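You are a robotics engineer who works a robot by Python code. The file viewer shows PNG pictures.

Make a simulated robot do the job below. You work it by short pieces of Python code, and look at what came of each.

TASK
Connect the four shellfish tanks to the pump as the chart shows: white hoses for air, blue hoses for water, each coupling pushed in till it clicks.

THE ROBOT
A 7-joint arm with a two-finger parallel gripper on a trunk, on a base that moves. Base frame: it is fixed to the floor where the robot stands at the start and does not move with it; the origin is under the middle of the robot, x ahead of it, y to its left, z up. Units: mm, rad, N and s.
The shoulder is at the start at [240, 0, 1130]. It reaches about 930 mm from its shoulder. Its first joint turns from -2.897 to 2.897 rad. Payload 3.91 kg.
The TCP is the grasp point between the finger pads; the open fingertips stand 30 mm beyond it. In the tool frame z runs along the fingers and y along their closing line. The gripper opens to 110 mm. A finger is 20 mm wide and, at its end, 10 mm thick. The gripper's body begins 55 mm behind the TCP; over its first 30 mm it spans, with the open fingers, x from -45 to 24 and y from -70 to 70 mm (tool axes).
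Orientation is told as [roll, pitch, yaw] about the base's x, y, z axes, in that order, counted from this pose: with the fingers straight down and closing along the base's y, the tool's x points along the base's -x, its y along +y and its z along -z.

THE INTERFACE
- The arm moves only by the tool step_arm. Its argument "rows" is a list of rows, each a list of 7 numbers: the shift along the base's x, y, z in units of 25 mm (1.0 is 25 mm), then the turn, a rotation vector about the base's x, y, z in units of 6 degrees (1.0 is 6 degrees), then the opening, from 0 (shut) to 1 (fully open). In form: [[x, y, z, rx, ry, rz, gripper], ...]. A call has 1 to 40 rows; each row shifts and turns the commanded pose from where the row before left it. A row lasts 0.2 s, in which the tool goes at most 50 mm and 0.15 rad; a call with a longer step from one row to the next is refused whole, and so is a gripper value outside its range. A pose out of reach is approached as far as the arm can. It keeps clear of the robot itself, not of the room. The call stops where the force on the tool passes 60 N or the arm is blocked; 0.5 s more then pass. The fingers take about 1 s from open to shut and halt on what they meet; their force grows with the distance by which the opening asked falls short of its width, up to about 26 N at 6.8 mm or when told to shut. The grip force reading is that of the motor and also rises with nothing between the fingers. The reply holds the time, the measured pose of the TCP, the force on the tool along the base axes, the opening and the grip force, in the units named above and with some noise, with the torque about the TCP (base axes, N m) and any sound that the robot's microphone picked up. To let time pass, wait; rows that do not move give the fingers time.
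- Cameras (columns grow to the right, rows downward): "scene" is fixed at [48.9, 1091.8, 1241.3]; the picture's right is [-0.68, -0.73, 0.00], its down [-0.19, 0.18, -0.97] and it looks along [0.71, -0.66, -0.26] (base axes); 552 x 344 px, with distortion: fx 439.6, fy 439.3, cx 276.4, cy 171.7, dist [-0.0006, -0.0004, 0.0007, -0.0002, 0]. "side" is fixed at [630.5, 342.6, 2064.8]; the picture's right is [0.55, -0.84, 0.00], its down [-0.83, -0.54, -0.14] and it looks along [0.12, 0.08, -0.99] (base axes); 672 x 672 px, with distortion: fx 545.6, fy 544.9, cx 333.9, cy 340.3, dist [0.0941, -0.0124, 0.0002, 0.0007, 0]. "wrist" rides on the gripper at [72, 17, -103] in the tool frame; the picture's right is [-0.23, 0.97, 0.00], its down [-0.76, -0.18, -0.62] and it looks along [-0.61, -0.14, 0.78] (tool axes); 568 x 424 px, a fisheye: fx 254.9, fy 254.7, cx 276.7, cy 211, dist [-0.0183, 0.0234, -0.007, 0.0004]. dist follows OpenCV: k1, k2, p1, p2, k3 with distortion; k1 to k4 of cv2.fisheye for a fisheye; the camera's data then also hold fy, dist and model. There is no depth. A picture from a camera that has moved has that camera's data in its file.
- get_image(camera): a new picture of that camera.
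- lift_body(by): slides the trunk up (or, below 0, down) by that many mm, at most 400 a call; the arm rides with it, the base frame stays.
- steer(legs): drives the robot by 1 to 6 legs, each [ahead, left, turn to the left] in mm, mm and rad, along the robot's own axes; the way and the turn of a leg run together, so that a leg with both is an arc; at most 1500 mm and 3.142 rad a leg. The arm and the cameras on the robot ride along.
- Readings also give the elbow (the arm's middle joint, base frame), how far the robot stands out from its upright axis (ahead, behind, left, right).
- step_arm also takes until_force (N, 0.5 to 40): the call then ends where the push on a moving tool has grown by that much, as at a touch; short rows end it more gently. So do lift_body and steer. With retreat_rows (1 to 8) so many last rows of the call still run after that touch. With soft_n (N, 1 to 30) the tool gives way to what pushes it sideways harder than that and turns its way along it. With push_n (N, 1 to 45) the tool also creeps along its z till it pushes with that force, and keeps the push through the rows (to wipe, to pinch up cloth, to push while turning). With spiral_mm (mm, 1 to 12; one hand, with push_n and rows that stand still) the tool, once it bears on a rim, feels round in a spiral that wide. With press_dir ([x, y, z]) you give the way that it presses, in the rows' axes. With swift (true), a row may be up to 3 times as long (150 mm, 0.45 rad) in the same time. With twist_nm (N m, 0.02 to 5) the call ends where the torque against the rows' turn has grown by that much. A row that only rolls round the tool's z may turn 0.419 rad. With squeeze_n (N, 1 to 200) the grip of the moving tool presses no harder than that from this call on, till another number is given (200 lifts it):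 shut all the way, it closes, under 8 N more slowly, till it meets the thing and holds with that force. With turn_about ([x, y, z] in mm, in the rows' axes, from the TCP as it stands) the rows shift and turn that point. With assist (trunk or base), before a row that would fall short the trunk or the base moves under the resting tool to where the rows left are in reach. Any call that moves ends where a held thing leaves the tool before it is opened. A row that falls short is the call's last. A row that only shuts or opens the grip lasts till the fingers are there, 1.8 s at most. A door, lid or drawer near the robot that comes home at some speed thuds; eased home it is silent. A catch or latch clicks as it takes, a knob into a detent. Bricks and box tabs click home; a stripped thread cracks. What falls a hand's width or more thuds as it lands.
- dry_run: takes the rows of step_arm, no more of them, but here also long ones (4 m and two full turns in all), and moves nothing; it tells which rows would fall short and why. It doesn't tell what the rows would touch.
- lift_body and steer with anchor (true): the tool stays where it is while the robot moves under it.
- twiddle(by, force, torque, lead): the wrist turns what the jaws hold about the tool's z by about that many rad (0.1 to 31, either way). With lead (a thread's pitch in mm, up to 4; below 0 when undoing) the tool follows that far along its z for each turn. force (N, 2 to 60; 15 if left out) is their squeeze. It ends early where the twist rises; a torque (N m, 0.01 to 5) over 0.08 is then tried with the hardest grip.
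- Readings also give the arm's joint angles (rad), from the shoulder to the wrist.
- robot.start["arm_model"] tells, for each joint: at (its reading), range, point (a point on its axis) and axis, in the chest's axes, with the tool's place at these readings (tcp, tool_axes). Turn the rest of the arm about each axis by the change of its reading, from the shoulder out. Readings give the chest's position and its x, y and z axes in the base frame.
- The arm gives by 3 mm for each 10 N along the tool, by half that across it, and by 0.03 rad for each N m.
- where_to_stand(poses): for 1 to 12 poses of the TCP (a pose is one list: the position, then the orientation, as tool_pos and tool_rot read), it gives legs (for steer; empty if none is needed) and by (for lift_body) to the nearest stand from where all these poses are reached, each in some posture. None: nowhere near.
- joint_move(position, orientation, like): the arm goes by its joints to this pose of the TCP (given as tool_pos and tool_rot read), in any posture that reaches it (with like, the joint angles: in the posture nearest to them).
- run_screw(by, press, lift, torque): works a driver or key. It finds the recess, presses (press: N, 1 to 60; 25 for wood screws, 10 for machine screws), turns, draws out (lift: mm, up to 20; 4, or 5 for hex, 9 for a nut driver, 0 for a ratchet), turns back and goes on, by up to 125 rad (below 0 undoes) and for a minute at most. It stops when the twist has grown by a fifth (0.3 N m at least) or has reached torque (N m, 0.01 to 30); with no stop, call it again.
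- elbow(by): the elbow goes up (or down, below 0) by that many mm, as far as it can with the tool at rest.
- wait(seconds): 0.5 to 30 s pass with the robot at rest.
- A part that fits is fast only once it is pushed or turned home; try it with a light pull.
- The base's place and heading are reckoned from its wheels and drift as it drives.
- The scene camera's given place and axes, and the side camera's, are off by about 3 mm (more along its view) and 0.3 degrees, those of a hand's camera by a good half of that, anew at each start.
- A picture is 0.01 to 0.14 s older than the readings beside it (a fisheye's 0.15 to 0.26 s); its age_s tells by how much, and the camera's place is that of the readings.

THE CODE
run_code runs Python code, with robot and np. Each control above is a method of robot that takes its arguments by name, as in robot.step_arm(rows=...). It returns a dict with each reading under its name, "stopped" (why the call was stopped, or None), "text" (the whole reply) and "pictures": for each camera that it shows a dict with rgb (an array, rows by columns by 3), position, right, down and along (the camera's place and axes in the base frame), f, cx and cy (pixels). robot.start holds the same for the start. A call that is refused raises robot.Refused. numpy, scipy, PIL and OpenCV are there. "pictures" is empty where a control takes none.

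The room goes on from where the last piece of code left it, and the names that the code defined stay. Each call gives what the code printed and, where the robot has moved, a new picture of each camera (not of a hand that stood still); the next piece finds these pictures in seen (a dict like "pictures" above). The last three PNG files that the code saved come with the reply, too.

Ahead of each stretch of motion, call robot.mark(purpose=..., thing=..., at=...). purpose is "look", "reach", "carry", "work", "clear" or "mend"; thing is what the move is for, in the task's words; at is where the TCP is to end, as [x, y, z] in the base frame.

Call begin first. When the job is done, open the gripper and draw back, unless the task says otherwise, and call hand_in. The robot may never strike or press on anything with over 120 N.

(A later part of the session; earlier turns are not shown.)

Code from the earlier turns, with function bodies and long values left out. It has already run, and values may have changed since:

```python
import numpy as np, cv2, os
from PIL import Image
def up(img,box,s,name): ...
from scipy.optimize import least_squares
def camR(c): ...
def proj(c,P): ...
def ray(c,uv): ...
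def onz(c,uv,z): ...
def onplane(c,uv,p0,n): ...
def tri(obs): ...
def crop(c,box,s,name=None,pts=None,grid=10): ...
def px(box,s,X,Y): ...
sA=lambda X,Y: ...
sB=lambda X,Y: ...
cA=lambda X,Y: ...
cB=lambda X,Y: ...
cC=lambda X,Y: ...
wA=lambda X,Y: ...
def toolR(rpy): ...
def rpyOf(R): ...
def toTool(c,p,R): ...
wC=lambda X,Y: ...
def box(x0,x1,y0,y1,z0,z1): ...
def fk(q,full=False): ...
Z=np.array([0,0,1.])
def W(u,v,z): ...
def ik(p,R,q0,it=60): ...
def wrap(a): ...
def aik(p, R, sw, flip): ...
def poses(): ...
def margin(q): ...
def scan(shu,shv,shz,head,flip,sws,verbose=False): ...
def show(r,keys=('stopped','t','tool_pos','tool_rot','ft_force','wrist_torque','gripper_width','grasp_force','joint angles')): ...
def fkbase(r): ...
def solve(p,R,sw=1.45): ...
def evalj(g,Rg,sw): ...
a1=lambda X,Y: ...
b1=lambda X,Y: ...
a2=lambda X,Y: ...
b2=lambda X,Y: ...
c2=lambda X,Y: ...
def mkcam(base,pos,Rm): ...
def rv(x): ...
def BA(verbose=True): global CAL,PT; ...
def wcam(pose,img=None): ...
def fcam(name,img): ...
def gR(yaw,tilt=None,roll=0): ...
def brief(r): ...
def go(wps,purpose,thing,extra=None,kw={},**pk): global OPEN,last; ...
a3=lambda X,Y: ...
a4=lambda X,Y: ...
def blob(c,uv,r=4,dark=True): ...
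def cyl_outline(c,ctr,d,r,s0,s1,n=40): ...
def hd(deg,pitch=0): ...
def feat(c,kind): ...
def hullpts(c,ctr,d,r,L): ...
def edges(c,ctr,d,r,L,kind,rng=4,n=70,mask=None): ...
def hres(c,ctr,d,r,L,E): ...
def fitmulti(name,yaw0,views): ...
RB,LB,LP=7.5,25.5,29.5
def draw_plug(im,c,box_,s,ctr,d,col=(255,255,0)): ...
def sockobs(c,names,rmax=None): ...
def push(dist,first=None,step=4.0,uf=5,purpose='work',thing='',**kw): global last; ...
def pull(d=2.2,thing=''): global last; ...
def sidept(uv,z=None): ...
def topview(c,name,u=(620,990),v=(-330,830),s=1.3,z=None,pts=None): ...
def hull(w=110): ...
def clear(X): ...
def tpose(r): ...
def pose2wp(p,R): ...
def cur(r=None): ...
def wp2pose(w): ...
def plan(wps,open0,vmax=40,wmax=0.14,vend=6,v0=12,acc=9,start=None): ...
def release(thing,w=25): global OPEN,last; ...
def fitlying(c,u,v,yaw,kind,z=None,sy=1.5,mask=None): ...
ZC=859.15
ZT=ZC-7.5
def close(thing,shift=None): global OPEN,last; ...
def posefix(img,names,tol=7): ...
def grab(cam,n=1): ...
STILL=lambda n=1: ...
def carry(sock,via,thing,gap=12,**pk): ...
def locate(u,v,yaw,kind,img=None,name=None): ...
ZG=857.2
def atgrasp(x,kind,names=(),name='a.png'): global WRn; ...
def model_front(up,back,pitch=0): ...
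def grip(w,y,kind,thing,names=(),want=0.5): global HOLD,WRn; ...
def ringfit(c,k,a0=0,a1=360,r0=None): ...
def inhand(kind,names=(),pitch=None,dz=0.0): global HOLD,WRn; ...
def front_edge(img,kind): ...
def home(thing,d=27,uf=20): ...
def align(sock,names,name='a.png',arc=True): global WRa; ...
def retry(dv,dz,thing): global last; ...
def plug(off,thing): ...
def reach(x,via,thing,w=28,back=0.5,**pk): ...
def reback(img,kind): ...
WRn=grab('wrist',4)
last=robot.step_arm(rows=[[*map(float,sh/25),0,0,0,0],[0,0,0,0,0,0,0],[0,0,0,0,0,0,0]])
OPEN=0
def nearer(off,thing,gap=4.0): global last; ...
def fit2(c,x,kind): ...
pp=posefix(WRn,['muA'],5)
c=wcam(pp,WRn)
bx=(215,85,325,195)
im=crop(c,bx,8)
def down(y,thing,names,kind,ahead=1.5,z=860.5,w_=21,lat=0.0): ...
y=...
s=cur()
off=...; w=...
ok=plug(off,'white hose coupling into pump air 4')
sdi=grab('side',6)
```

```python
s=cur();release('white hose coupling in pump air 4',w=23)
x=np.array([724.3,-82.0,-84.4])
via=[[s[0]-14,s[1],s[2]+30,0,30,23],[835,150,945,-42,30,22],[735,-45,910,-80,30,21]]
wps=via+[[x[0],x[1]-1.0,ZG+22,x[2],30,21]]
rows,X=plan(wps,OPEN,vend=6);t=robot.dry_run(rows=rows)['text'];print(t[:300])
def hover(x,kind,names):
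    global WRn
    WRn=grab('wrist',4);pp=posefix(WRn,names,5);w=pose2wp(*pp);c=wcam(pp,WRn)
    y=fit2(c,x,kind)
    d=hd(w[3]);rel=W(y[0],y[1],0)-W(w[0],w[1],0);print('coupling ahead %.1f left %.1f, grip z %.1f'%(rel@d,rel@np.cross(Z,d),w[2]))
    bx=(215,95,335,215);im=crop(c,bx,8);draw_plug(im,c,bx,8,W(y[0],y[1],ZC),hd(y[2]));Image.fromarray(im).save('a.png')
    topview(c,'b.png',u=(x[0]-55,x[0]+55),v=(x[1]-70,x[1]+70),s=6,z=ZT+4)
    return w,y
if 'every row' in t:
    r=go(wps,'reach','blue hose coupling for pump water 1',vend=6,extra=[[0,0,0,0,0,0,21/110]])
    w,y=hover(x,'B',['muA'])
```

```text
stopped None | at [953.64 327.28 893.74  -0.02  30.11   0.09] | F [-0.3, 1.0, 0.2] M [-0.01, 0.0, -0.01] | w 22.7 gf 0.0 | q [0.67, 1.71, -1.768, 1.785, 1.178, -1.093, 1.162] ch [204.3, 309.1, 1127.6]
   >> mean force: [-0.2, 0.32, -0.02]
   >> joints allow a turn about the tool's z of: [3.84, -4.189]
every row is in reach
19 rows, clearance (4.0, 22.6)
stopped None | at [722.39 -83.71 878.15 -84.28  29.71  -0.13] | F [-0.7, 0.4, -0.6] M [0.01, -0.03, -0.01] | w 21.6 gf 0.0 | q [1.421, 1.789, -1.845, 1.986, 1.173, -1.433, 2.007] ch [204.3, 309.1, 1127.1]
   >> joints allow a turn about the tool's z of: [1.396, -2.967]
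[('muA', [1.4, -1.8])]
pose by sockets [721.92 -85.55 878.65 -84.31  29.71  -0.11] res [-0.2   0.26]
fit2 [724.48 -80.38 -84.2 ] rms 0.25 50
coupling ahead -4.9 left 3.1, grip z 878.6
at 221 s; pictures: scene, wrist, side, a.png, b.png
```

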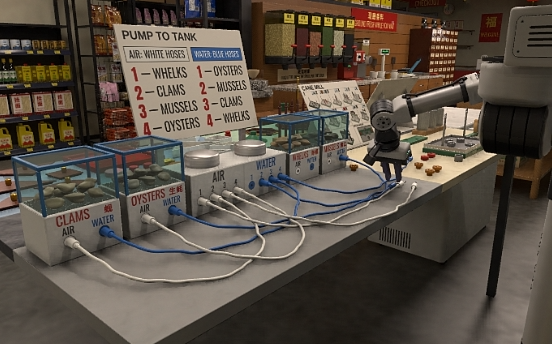

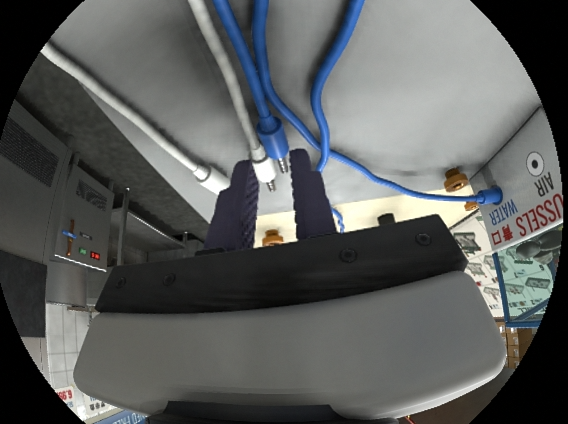

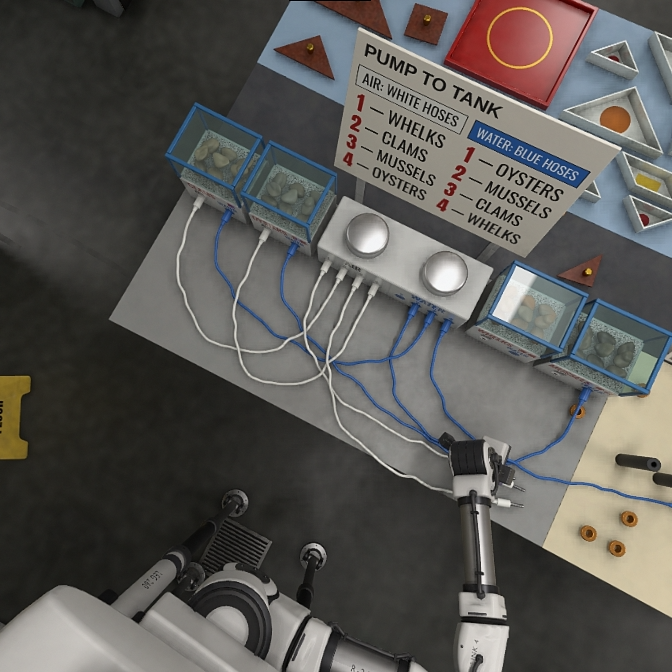

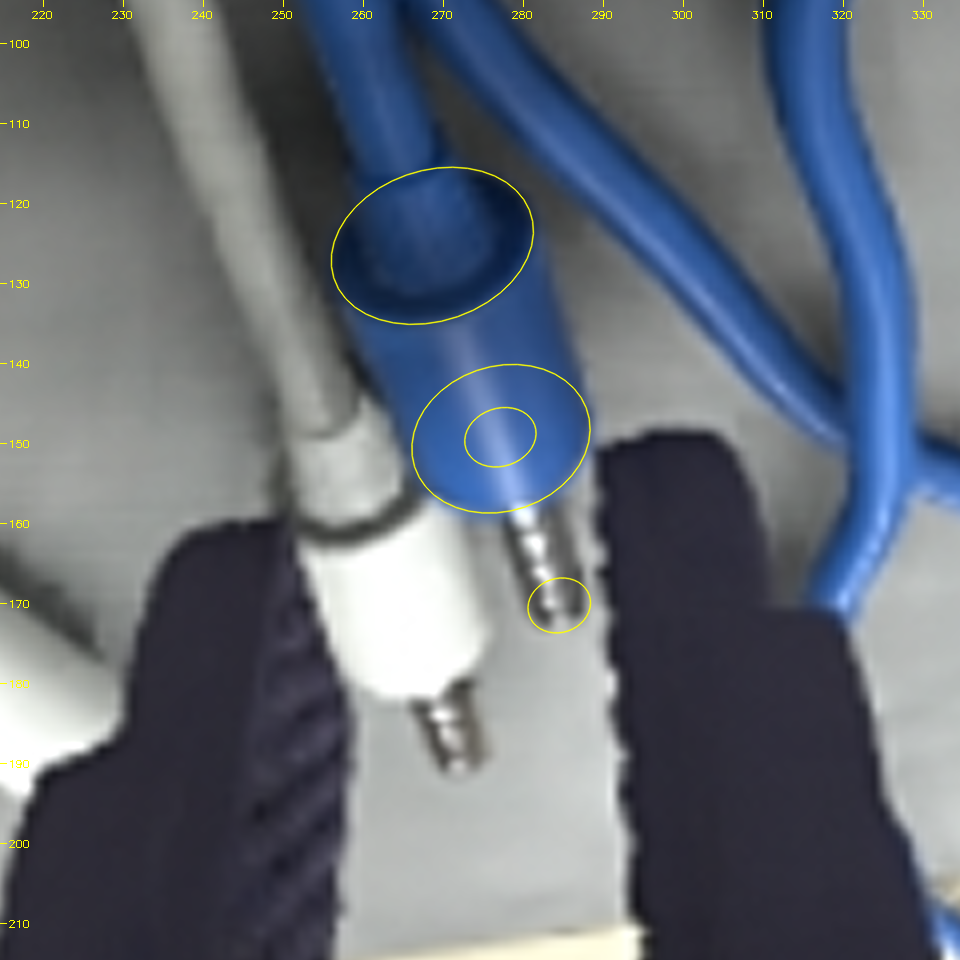

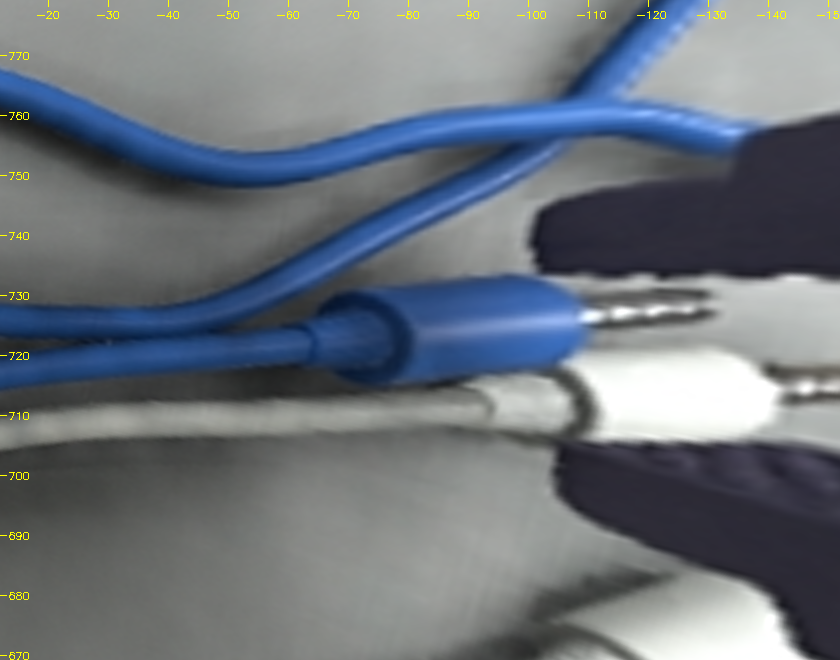

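```python
def down(y,w,thing,names,kind,ahead=1.2,z=860.5,w_=21,lat=0.0,uf=2.5):
    err=cur()[:2]-w[:2]
    d2=np.array([np.cos(np.radians(y[2])),np.sin(np.radians(y[2]))]);g=y[:2]+ahead*d2+lat*np.array([-d2[1],d2[0]])+err
    r=go([[g[0],g[1],871,y[2],30,w_],[g[0],g[1],z,y[2],30,w_]],'reach',thing,vmax=7,vend=2.5,kw=dict(until_force=uf),extra=[[0,0,0,0,0,0,w_/110]])
    return hover(y,kind,names)
x=y.copy();w,y=down(x,w,'blue hose coupling for pump water 1',['muA'],'B',lat=-0.5)
```

```text
5 rows, clearance (184.7, 3.9)
stopped stopped in row 5: the force on the tool changed by as much as was asked; the commanded pose now lies on the row's line, as far along as the tool got | at [724.58 -80.27 863.44 -84.28  30.22   0.06] | F [0.5, -0.8, 1.0] M [-0.01, 0.0, 0.0] | w 21.6 gf 0.0 | q [1.4, 1.77, -1.881, 1.984, 1.134, -1.421, 2.042] ch [204.4, 309.0, 1128.7]
   >> joints allow a turn about the tool's z of: [1.396, -5.061]
   >> stopped in row 5: the force on the tool changed by as much as was asked; the commanded pose now lies on the row's line, as far along as the tool got
[('muA', [1.1, -0.4])]
pose by sockets [724.14 -81.04 863.31 -84.3   30.22   0.05] res [-0.25  0.06]
fit2 [724.5  -80.29 -84.37] rms 0.28 50
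coupling ahead -0.7 left 0.4, grip z 863.3
at 223 s; pictures: scene, wrist, side, a.png, b.png
```

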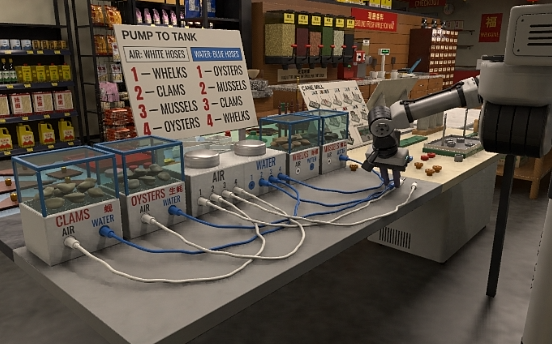

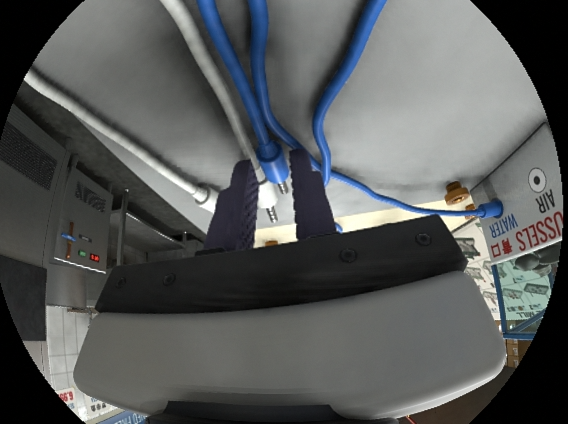

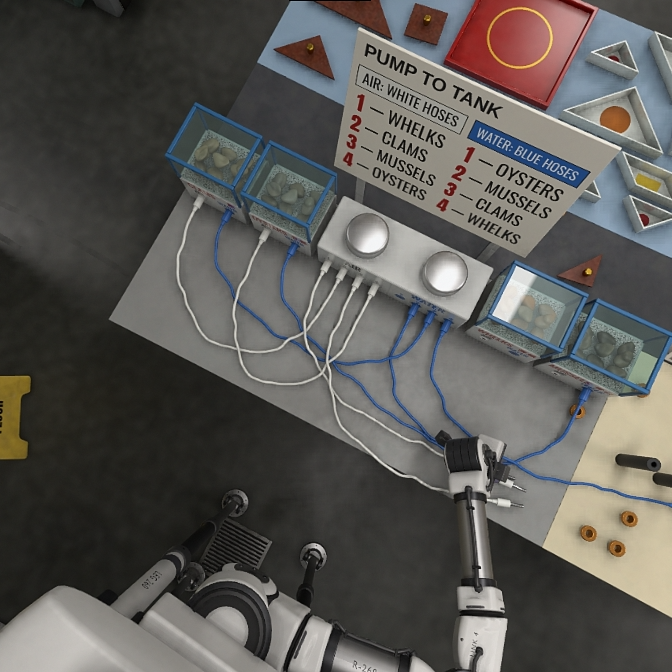

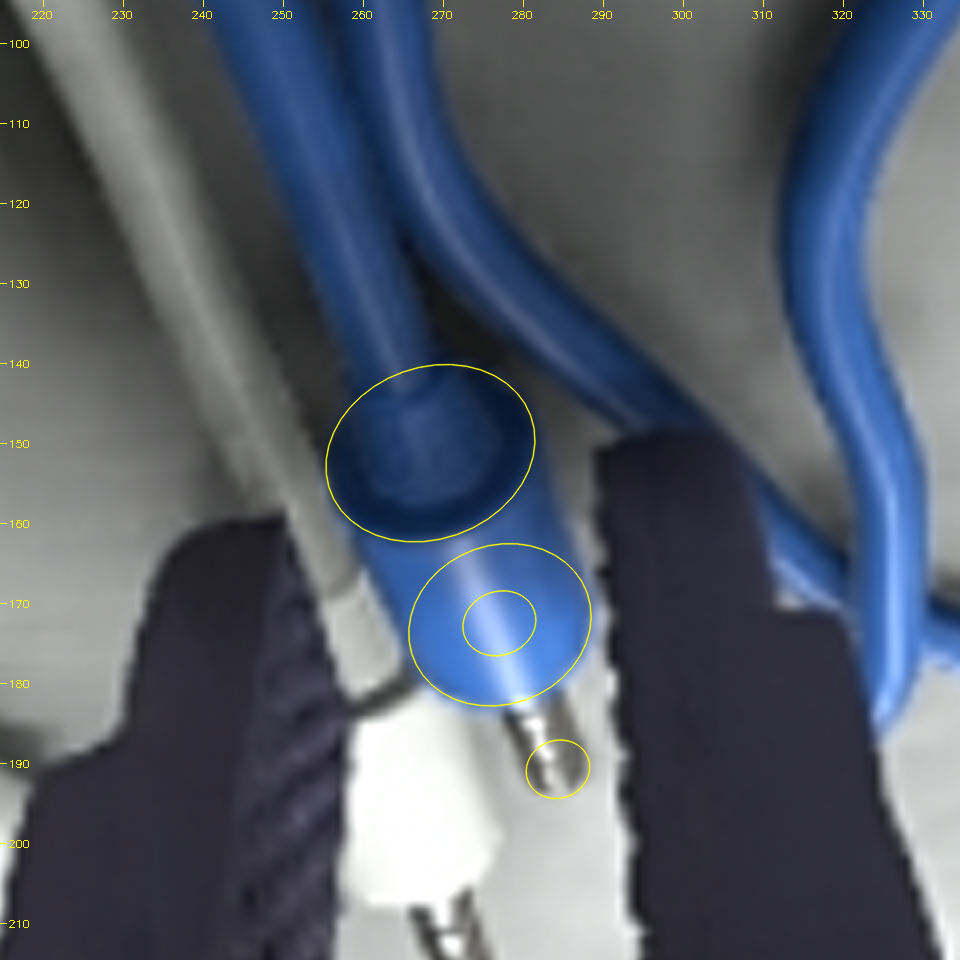

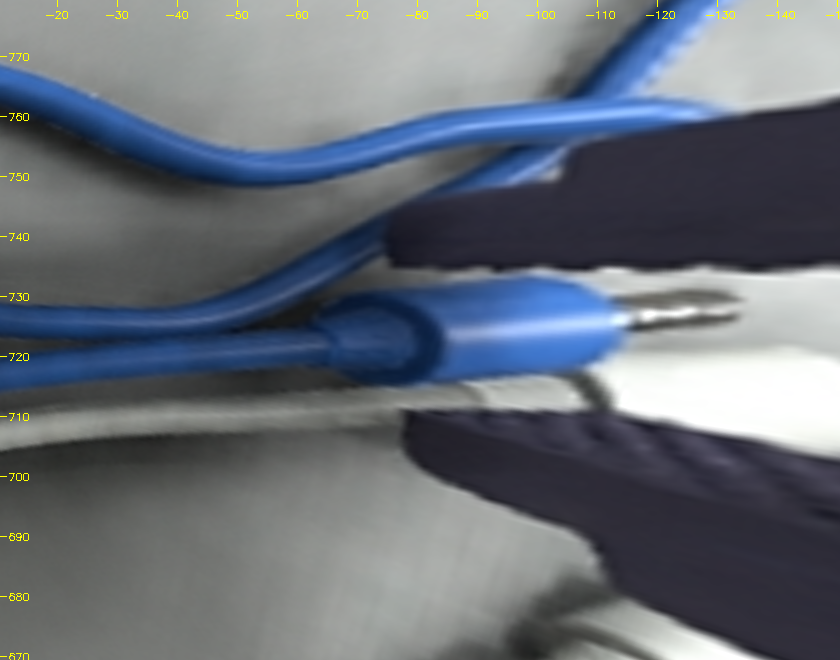

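```python
robot.mark(purpose='reach',thing='blue hose coupling for pump water 1',at=[float(a) for a in tpose(last)[0]-Z])
sh=hd(w[3])*0.6-Z*1.1
last=robot.step_arm(rows=[[*map(float,sh/25),0,0,0,20/110],[0,0,0,0,0,0,0],[0,0,0,0,0,0,0]]);OPEN=0;brief(last)
inhand('B',['muA'])
c=wcam(tpose(last),WRn);Image.fromarray(crop(c,(215,110,335,225),8)).save('a.png')
```

```text
stopped None | at [724.41 -80.48 862.79 -84.23  30.17  -0.01] | F [-1.3, -0.3, 3.5] M [-0.01, 0.08, 0.02] | w 14.5 gf 26.1 | q [1.4, 1.768, -1.881, 1.983, 1.134, -1.421, 2.04] ch [204.3, 309.1, 1128.8]
   >> mean force: [-1.17, 0.8, 3.03]
   >> joints allow a turn about the tool's z of: [1.396, -5.061]
[('muA', [1.3, -0.6])]
pose by sockets [723.9  -81.55 862.74 -84.26  30.17  -0.01] res [-0.28  0.09]
front 183.5101409274452 {'up': -3.985797191357766, 'back': 0.8585929609261427, 'pitch': -0.1699360511089978, 'side': 0.1}
at 224 s; pictures: scene, wrist, side, a.png
```

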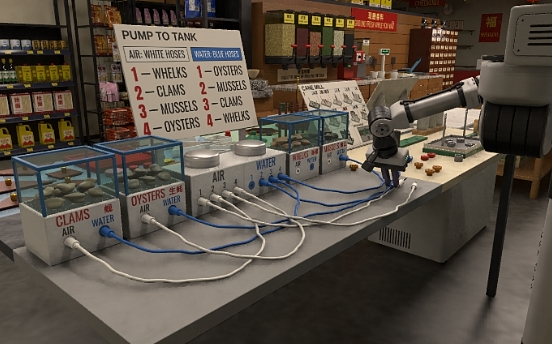

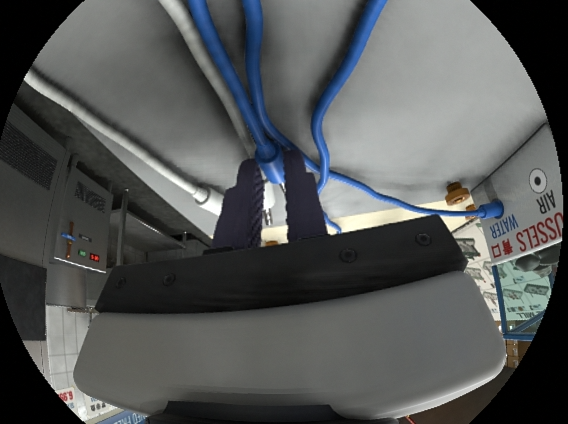

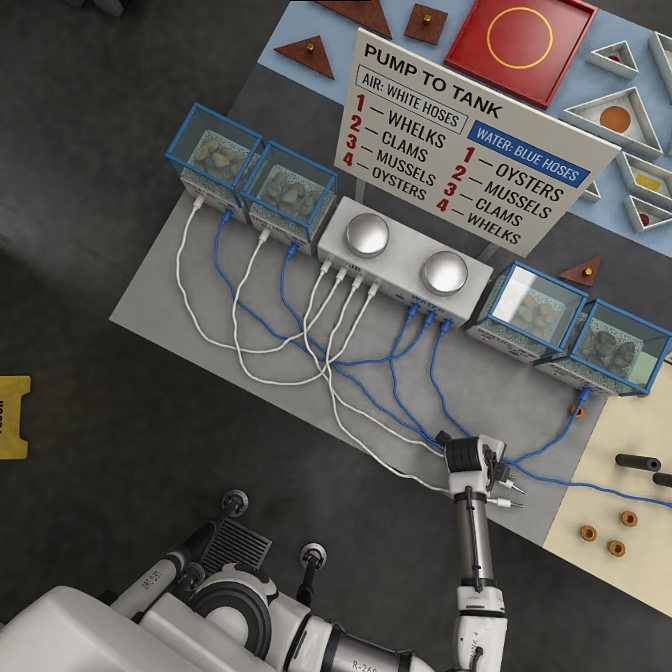

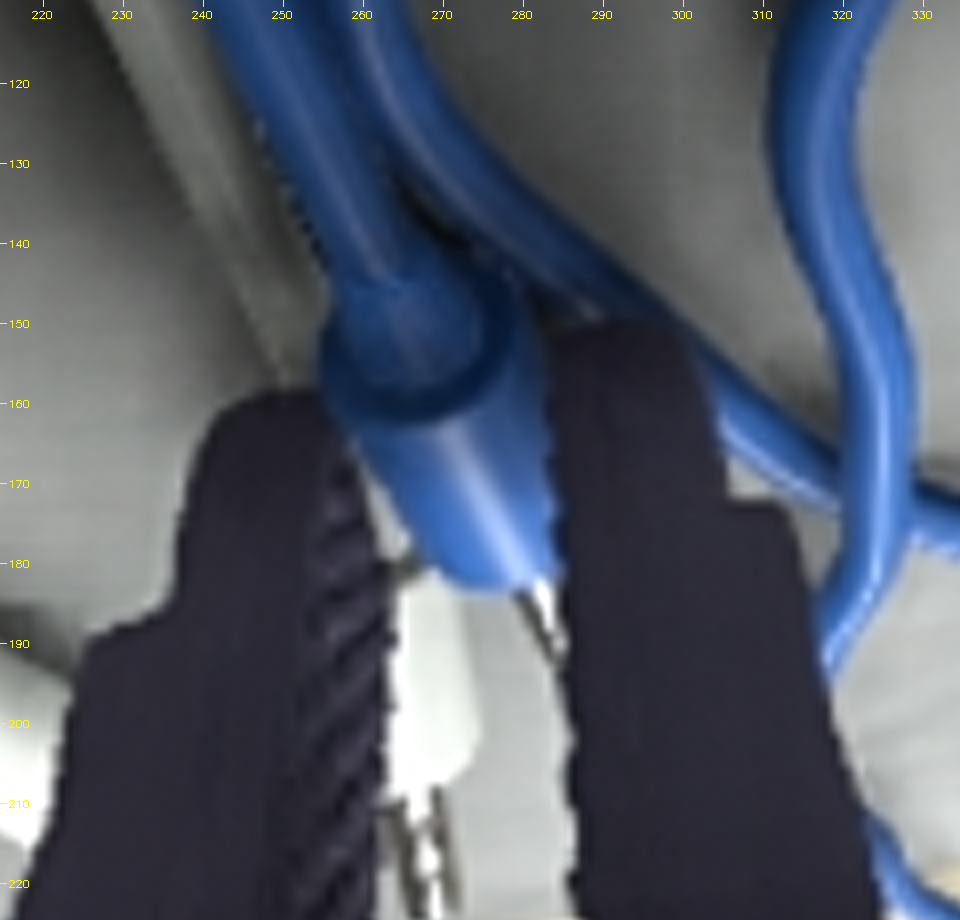

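```python
s=cur()
via=[[s[0]+1,s[1]+1,s[2]+18,-84,30,0],[785,-30,922,-70,30,0],[855,110,930,-38,30,0],[880,240,917,-7,30,0]]
r=carry('P1',via,'blue hose coupling for pump water 1',vmax=32,gap=10)
reback(grab('wrist',2),'B')
off,w,so=align('P1',['whA','whW','muA'],arc=True)
topview(fcam('side',grab('side',4)),'b.png',u=(590,990),v=(-330,830),s=1.4);
```

```text
19 rows, clearance (44.4, 6.2)
stopped None | at [914.11 266.7  891.65  -0.1   30.2    0.26] | F [-0.2, 0.0, -1.4] M [-0.01, -0.02, 0.01] | w 14.4 gf 25.9 | q [0.869, 1.721, -1.77, 1.943, 1.155, -1.058, 1.136] ch [204.6, 309.0, 1129.0]
   >> joints allow a turn about the tool's z of: [4.363, -4.363]
front 183.58062446516806 {'up': -3.985797191357766, 'back': 1.282632835522464, 'pitch': -0.1699360511089978, 'side': 0.1}
arc [-0.32  0.2 ] 21 0.11
pose by sockets [913.36 266.43 891.87  -0.12  30.2    0.23] ['whA', 'whW', 'muA', 'P1'] res/sigma [-0.6  0.2 -0.2  0.2  0.2  0.1  0.  -0.1]
socket minus tip [10.36  0.75  2.03]
at 228 s; pictures: scene, wrist, side, a.png, b.png
```

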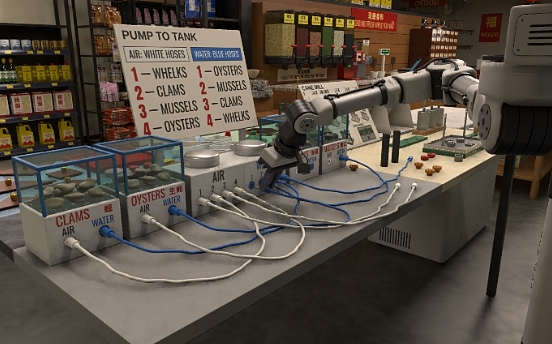

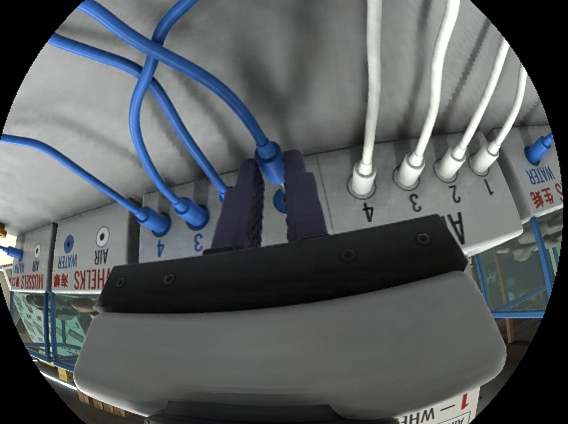

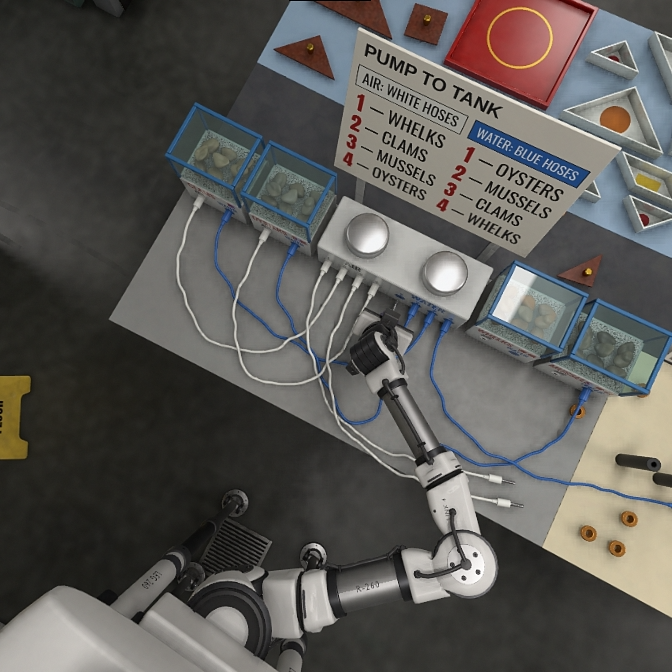

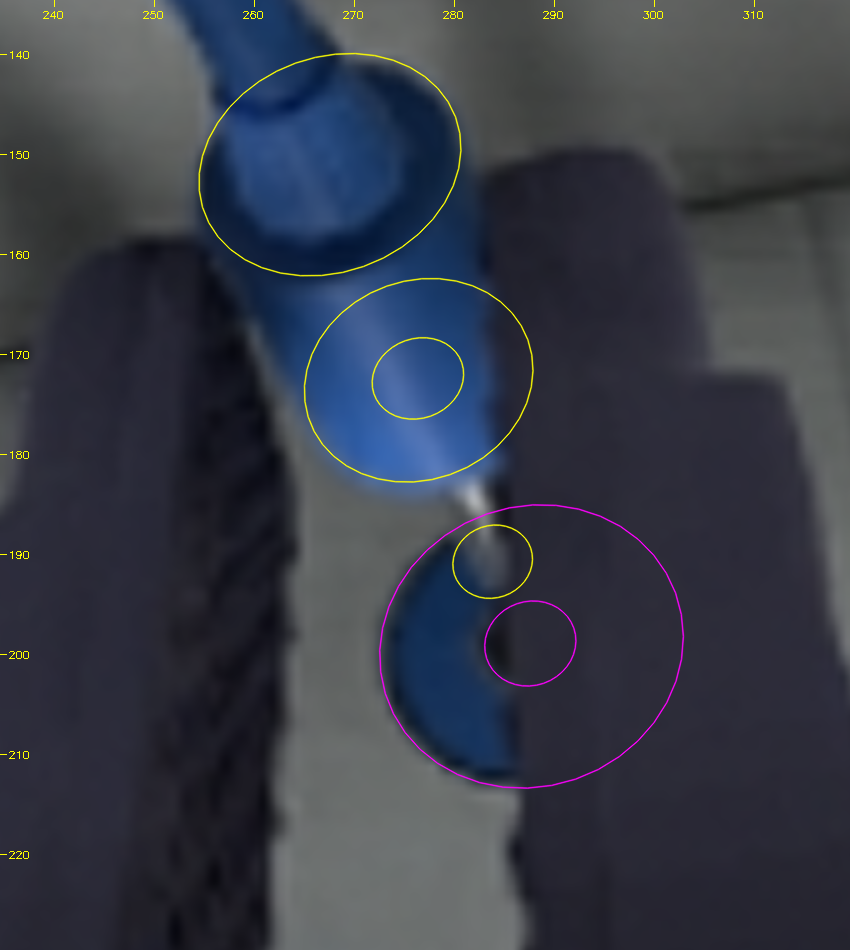

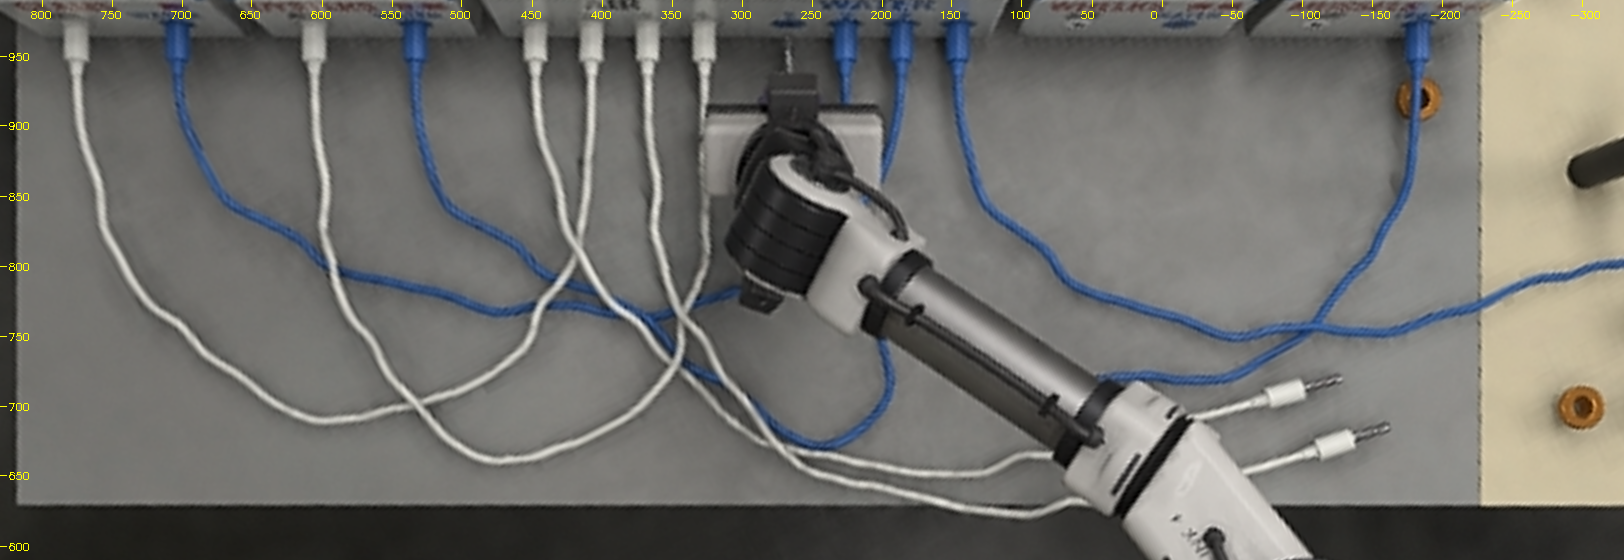

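```python
o=off.copy();o[2]=1.4;o[1]=0.4
nearer(o,'blue hose coupling for pump water 1',gap=4.5)
off,w,so=align('P1',['whA','whW','muA'],arc=True)
```

```text
stopped None | at [919.54 267.63 894.    -0.2   30.24   0.22] | F [0.6, 0.7, 0.0] M [-0.02, 0.0, 0.03] | w 14.4 gf 26.1 | q [0.855, 1.738, -1.773, 1.923, 1.175, -1.047, 1.131] ch [203.8, 308.2, 1126.7]
   >> joints allow a turn about the tool's z of: [4.189, -4.189]
arc [0.02 0.17] 21 0.14
pose by sockets [919.01 267.09 893.91  -0.2   30.23   0.2 ] ['whA', 'whW', 'muA', 'P1'] res/sigma [-0.6  0.2 -0.2  0.   0.5  0.1 -0.  -0.1]
socket minus tip [ 4.71  0.16 -0.03]
at 229 s; pictures: scene, wrist, side, a.png
```

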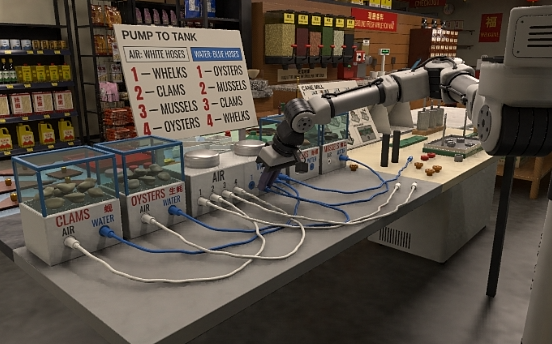

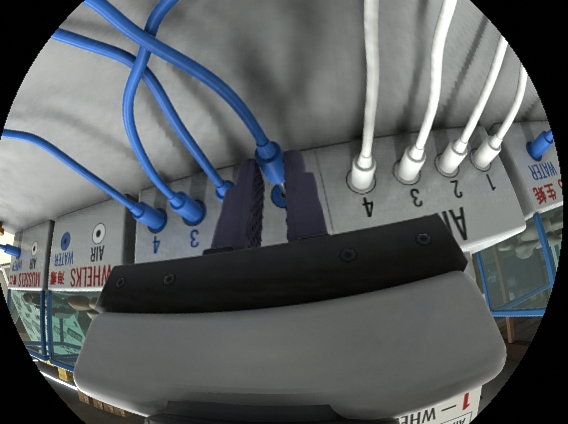

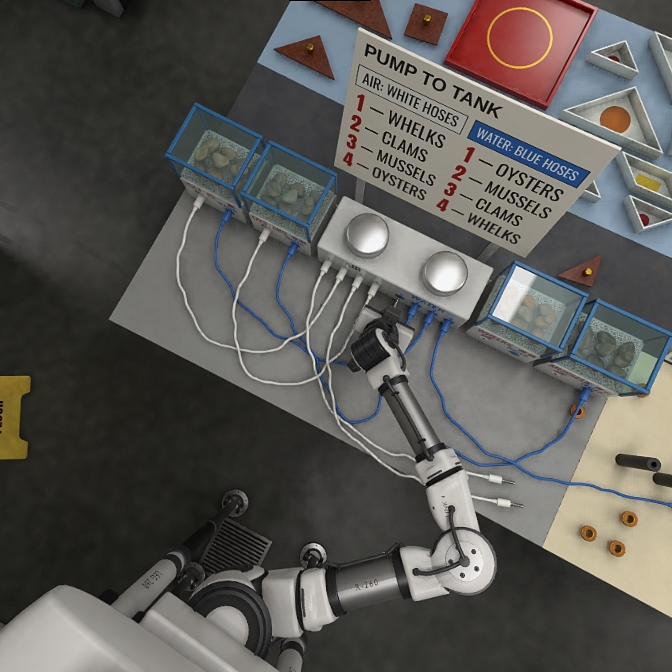

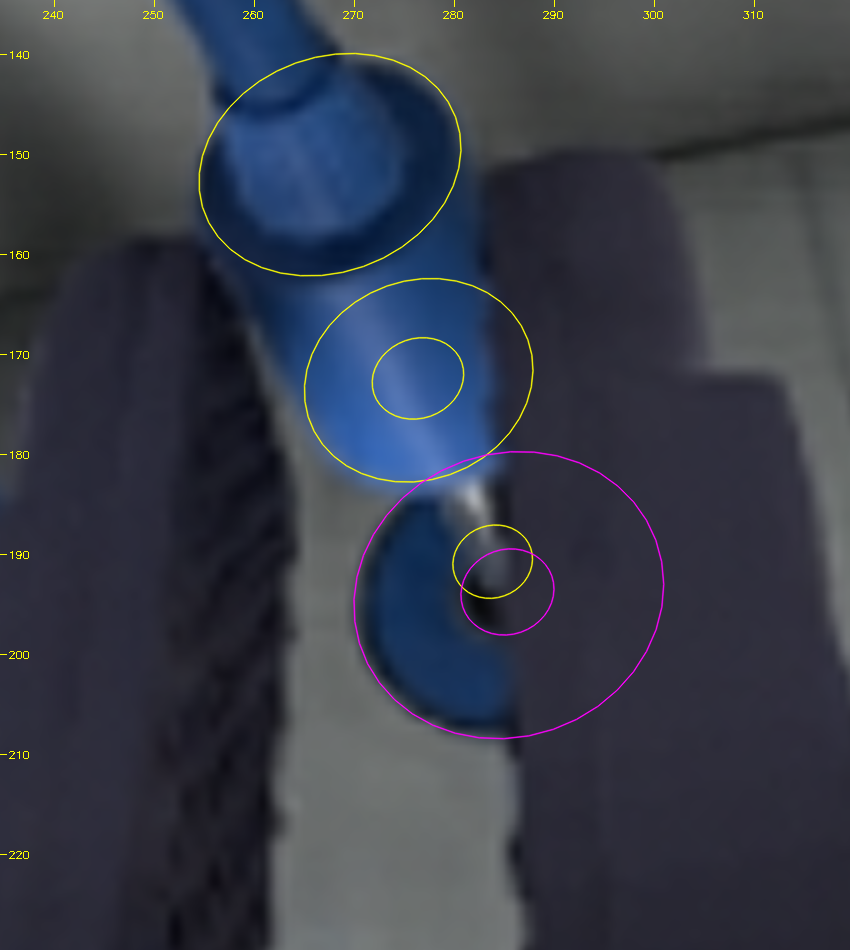

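```python
off[1]=-0.5;off[2]+=0.1
ok=plug(off,'blue hose coupling into pump water 1');print(ok)
sdi=grab('side',6)
topview(fcam('side',sdi),'a.png',u=(590,990),v=(-480,830),s=1.3)
q=sidept((496,480));x=locate(q[0],q[1],-75,'W',img=sdi,name='b.png')
```

```text
stopped None | at [932.26 265.66 894.26  -0.29  30.11   0.16] | F [-0.8, -2.0, -0.8] M [-0.07, 0.0, -0.05] | w 14.4 gf 26.2 | q [0.833, 1.73, -1.772, 1.874, 1.189, -1.047, 1.101] ch [203.6, 308.0, 1126.7]
   >> joints allow a turn about the tool's z of: [4.189, -4.189]
   F table [-1.   -1.91 -0.8 ]
stopped None | at [952.46 267.8  894.73  -0.03  29.4    0.46] | F [-12.5, -0.7, 0.3] M [0.01, 0.36, 0.02] | w 14.4 gf 26.0 | q [0.792, 1.71, -1.763, 1.787, 1.227, -1.047, 1.037] ch [203.1, 308.0, 1127.7]
   >> joints allow a turn about the tool's z of: [4.014, -4.189]
   >> heard: snap
   F table [-12.51   0.56   0.3 ]
stopped None | at [952.97 267.4  894.24   0.02  30.32   0.26] | F [2.0, 1.9, 0.1] M [0.03, -0.04, 0.08] | w 14.4 gf 26.3 | q [0.798, 1.712, -1.777, 1.803, 1.197, -1.031, 1.061] ch [205.2, 308.6, 1131.0]
   >> mean force: [1.28, 1.25, 0.47]
   >> joints allow a turn about the tool's z of: [4.014, -4.189]
moved back -0.5074668114972383
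True
side fit [708.67 -85.41 -75.12] 49
at 234 s; pictures: scene, wrist, side, a.png, b.png
```

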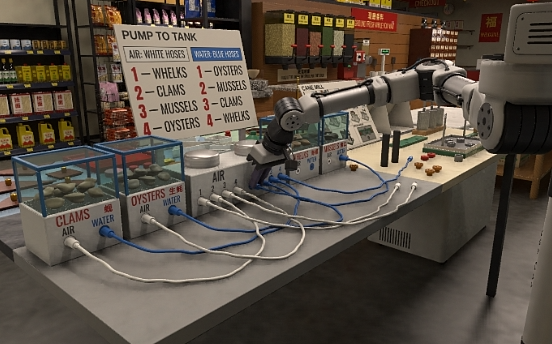

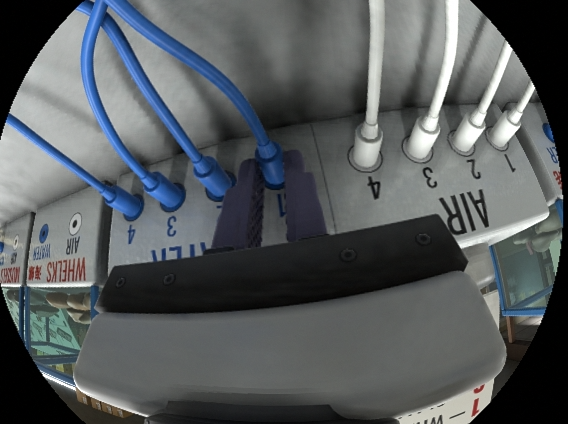

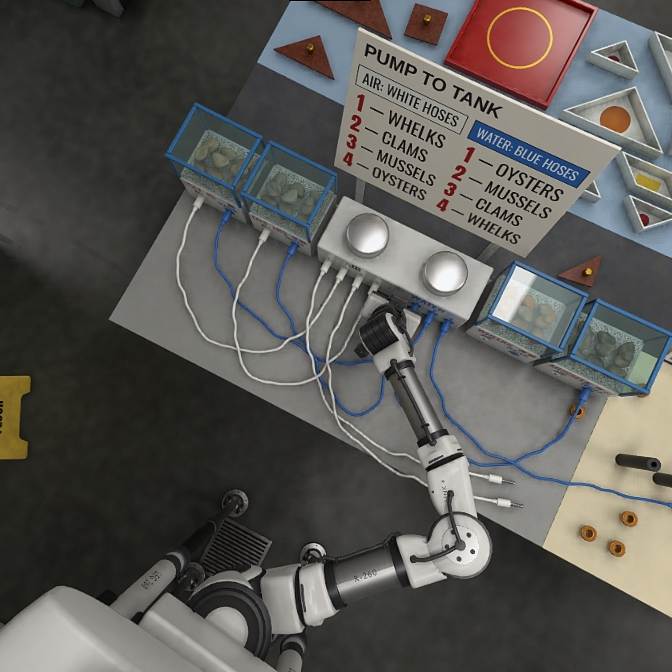

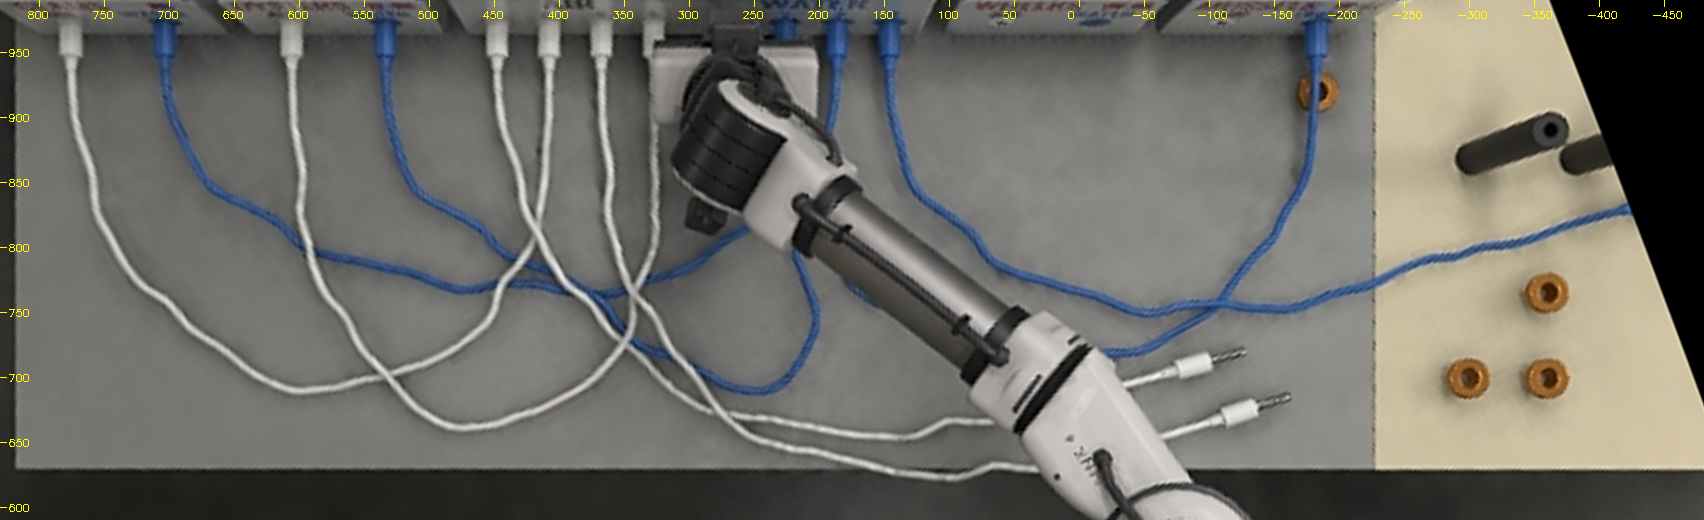

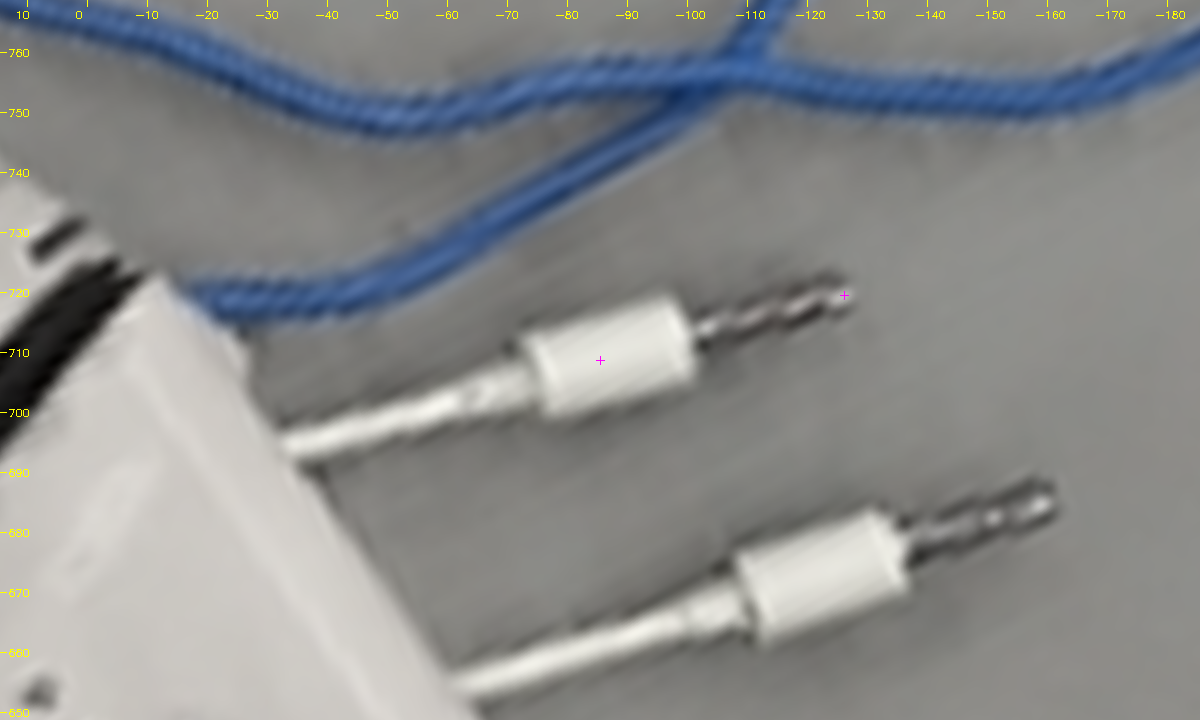

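```python
s=cur();release('blue hose coupling in pump water 1',w=23)
via=[[s[0]-14,s[1],s[2]+30,0,30,23],[830,110,945,-38,30,23],[715,-52,910,-71,30,23]]
wps=via+[[x[0],x[1]-0.5,ZG+20,x[2],30,23]]
rows,X=plan(wps,OPEN,vend=6);t=robot.dry_run(rows=rows)['text'];print(t[:300])
if 'every row' in t:
    r=go(wps,'reach','white hose coupling for whelks air',vend=6,extra=[[0,0,0,0,0,0,23/110]])
    w,y=hover(x,'W',['muA'])
```

```text
stopped None | at [951.76 265.68 893.73  -0.02  29.88   0.02] | F [0.3, 0.5, -0.4] M [0.0, 0.0, 0.01] | w 23.6 gf 0.0 | q [0.796, 1.714, -1.777, 1.801, 1.204, -1.037, 1.056] ch [205.0, 308.4, 1131.0]
   >> mean force: [1.69, 1.16, -0.07]
   >> joints allow a turn about the tool's z of: [4.014, -4.189]
every row is in reach
18 rows, clearance (5.9, 20.6)
stopped None | at [707.59 -85.94 877.88 -74.91  30.09   0.12] | F [-0.4, 0.4, -0.4] M [0.04, 0.02, 0.05] | w 23.6 gf 0.2 | q [1.51, 1.806, -1.855, 2.073, 1.114, -1.333, 1.883] ch [203.9, 308.7, 1128.6]
   >> joints allow a turn about the tool's z of: [1.745, -1.396]
[('muA', [-0.4, -0.5])]
pose by sockets [707.73 -85.88 878.32 -74.91  30.1    0.13] res [0.1 0.1]
fit2 [709.06 -84.65 -75.37] rms 0.39 39
coupling ahead -0.8 left 1.6, grip z 878.3
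at 238 s; pictures: scene, wrist, side, a.png, b.png
```

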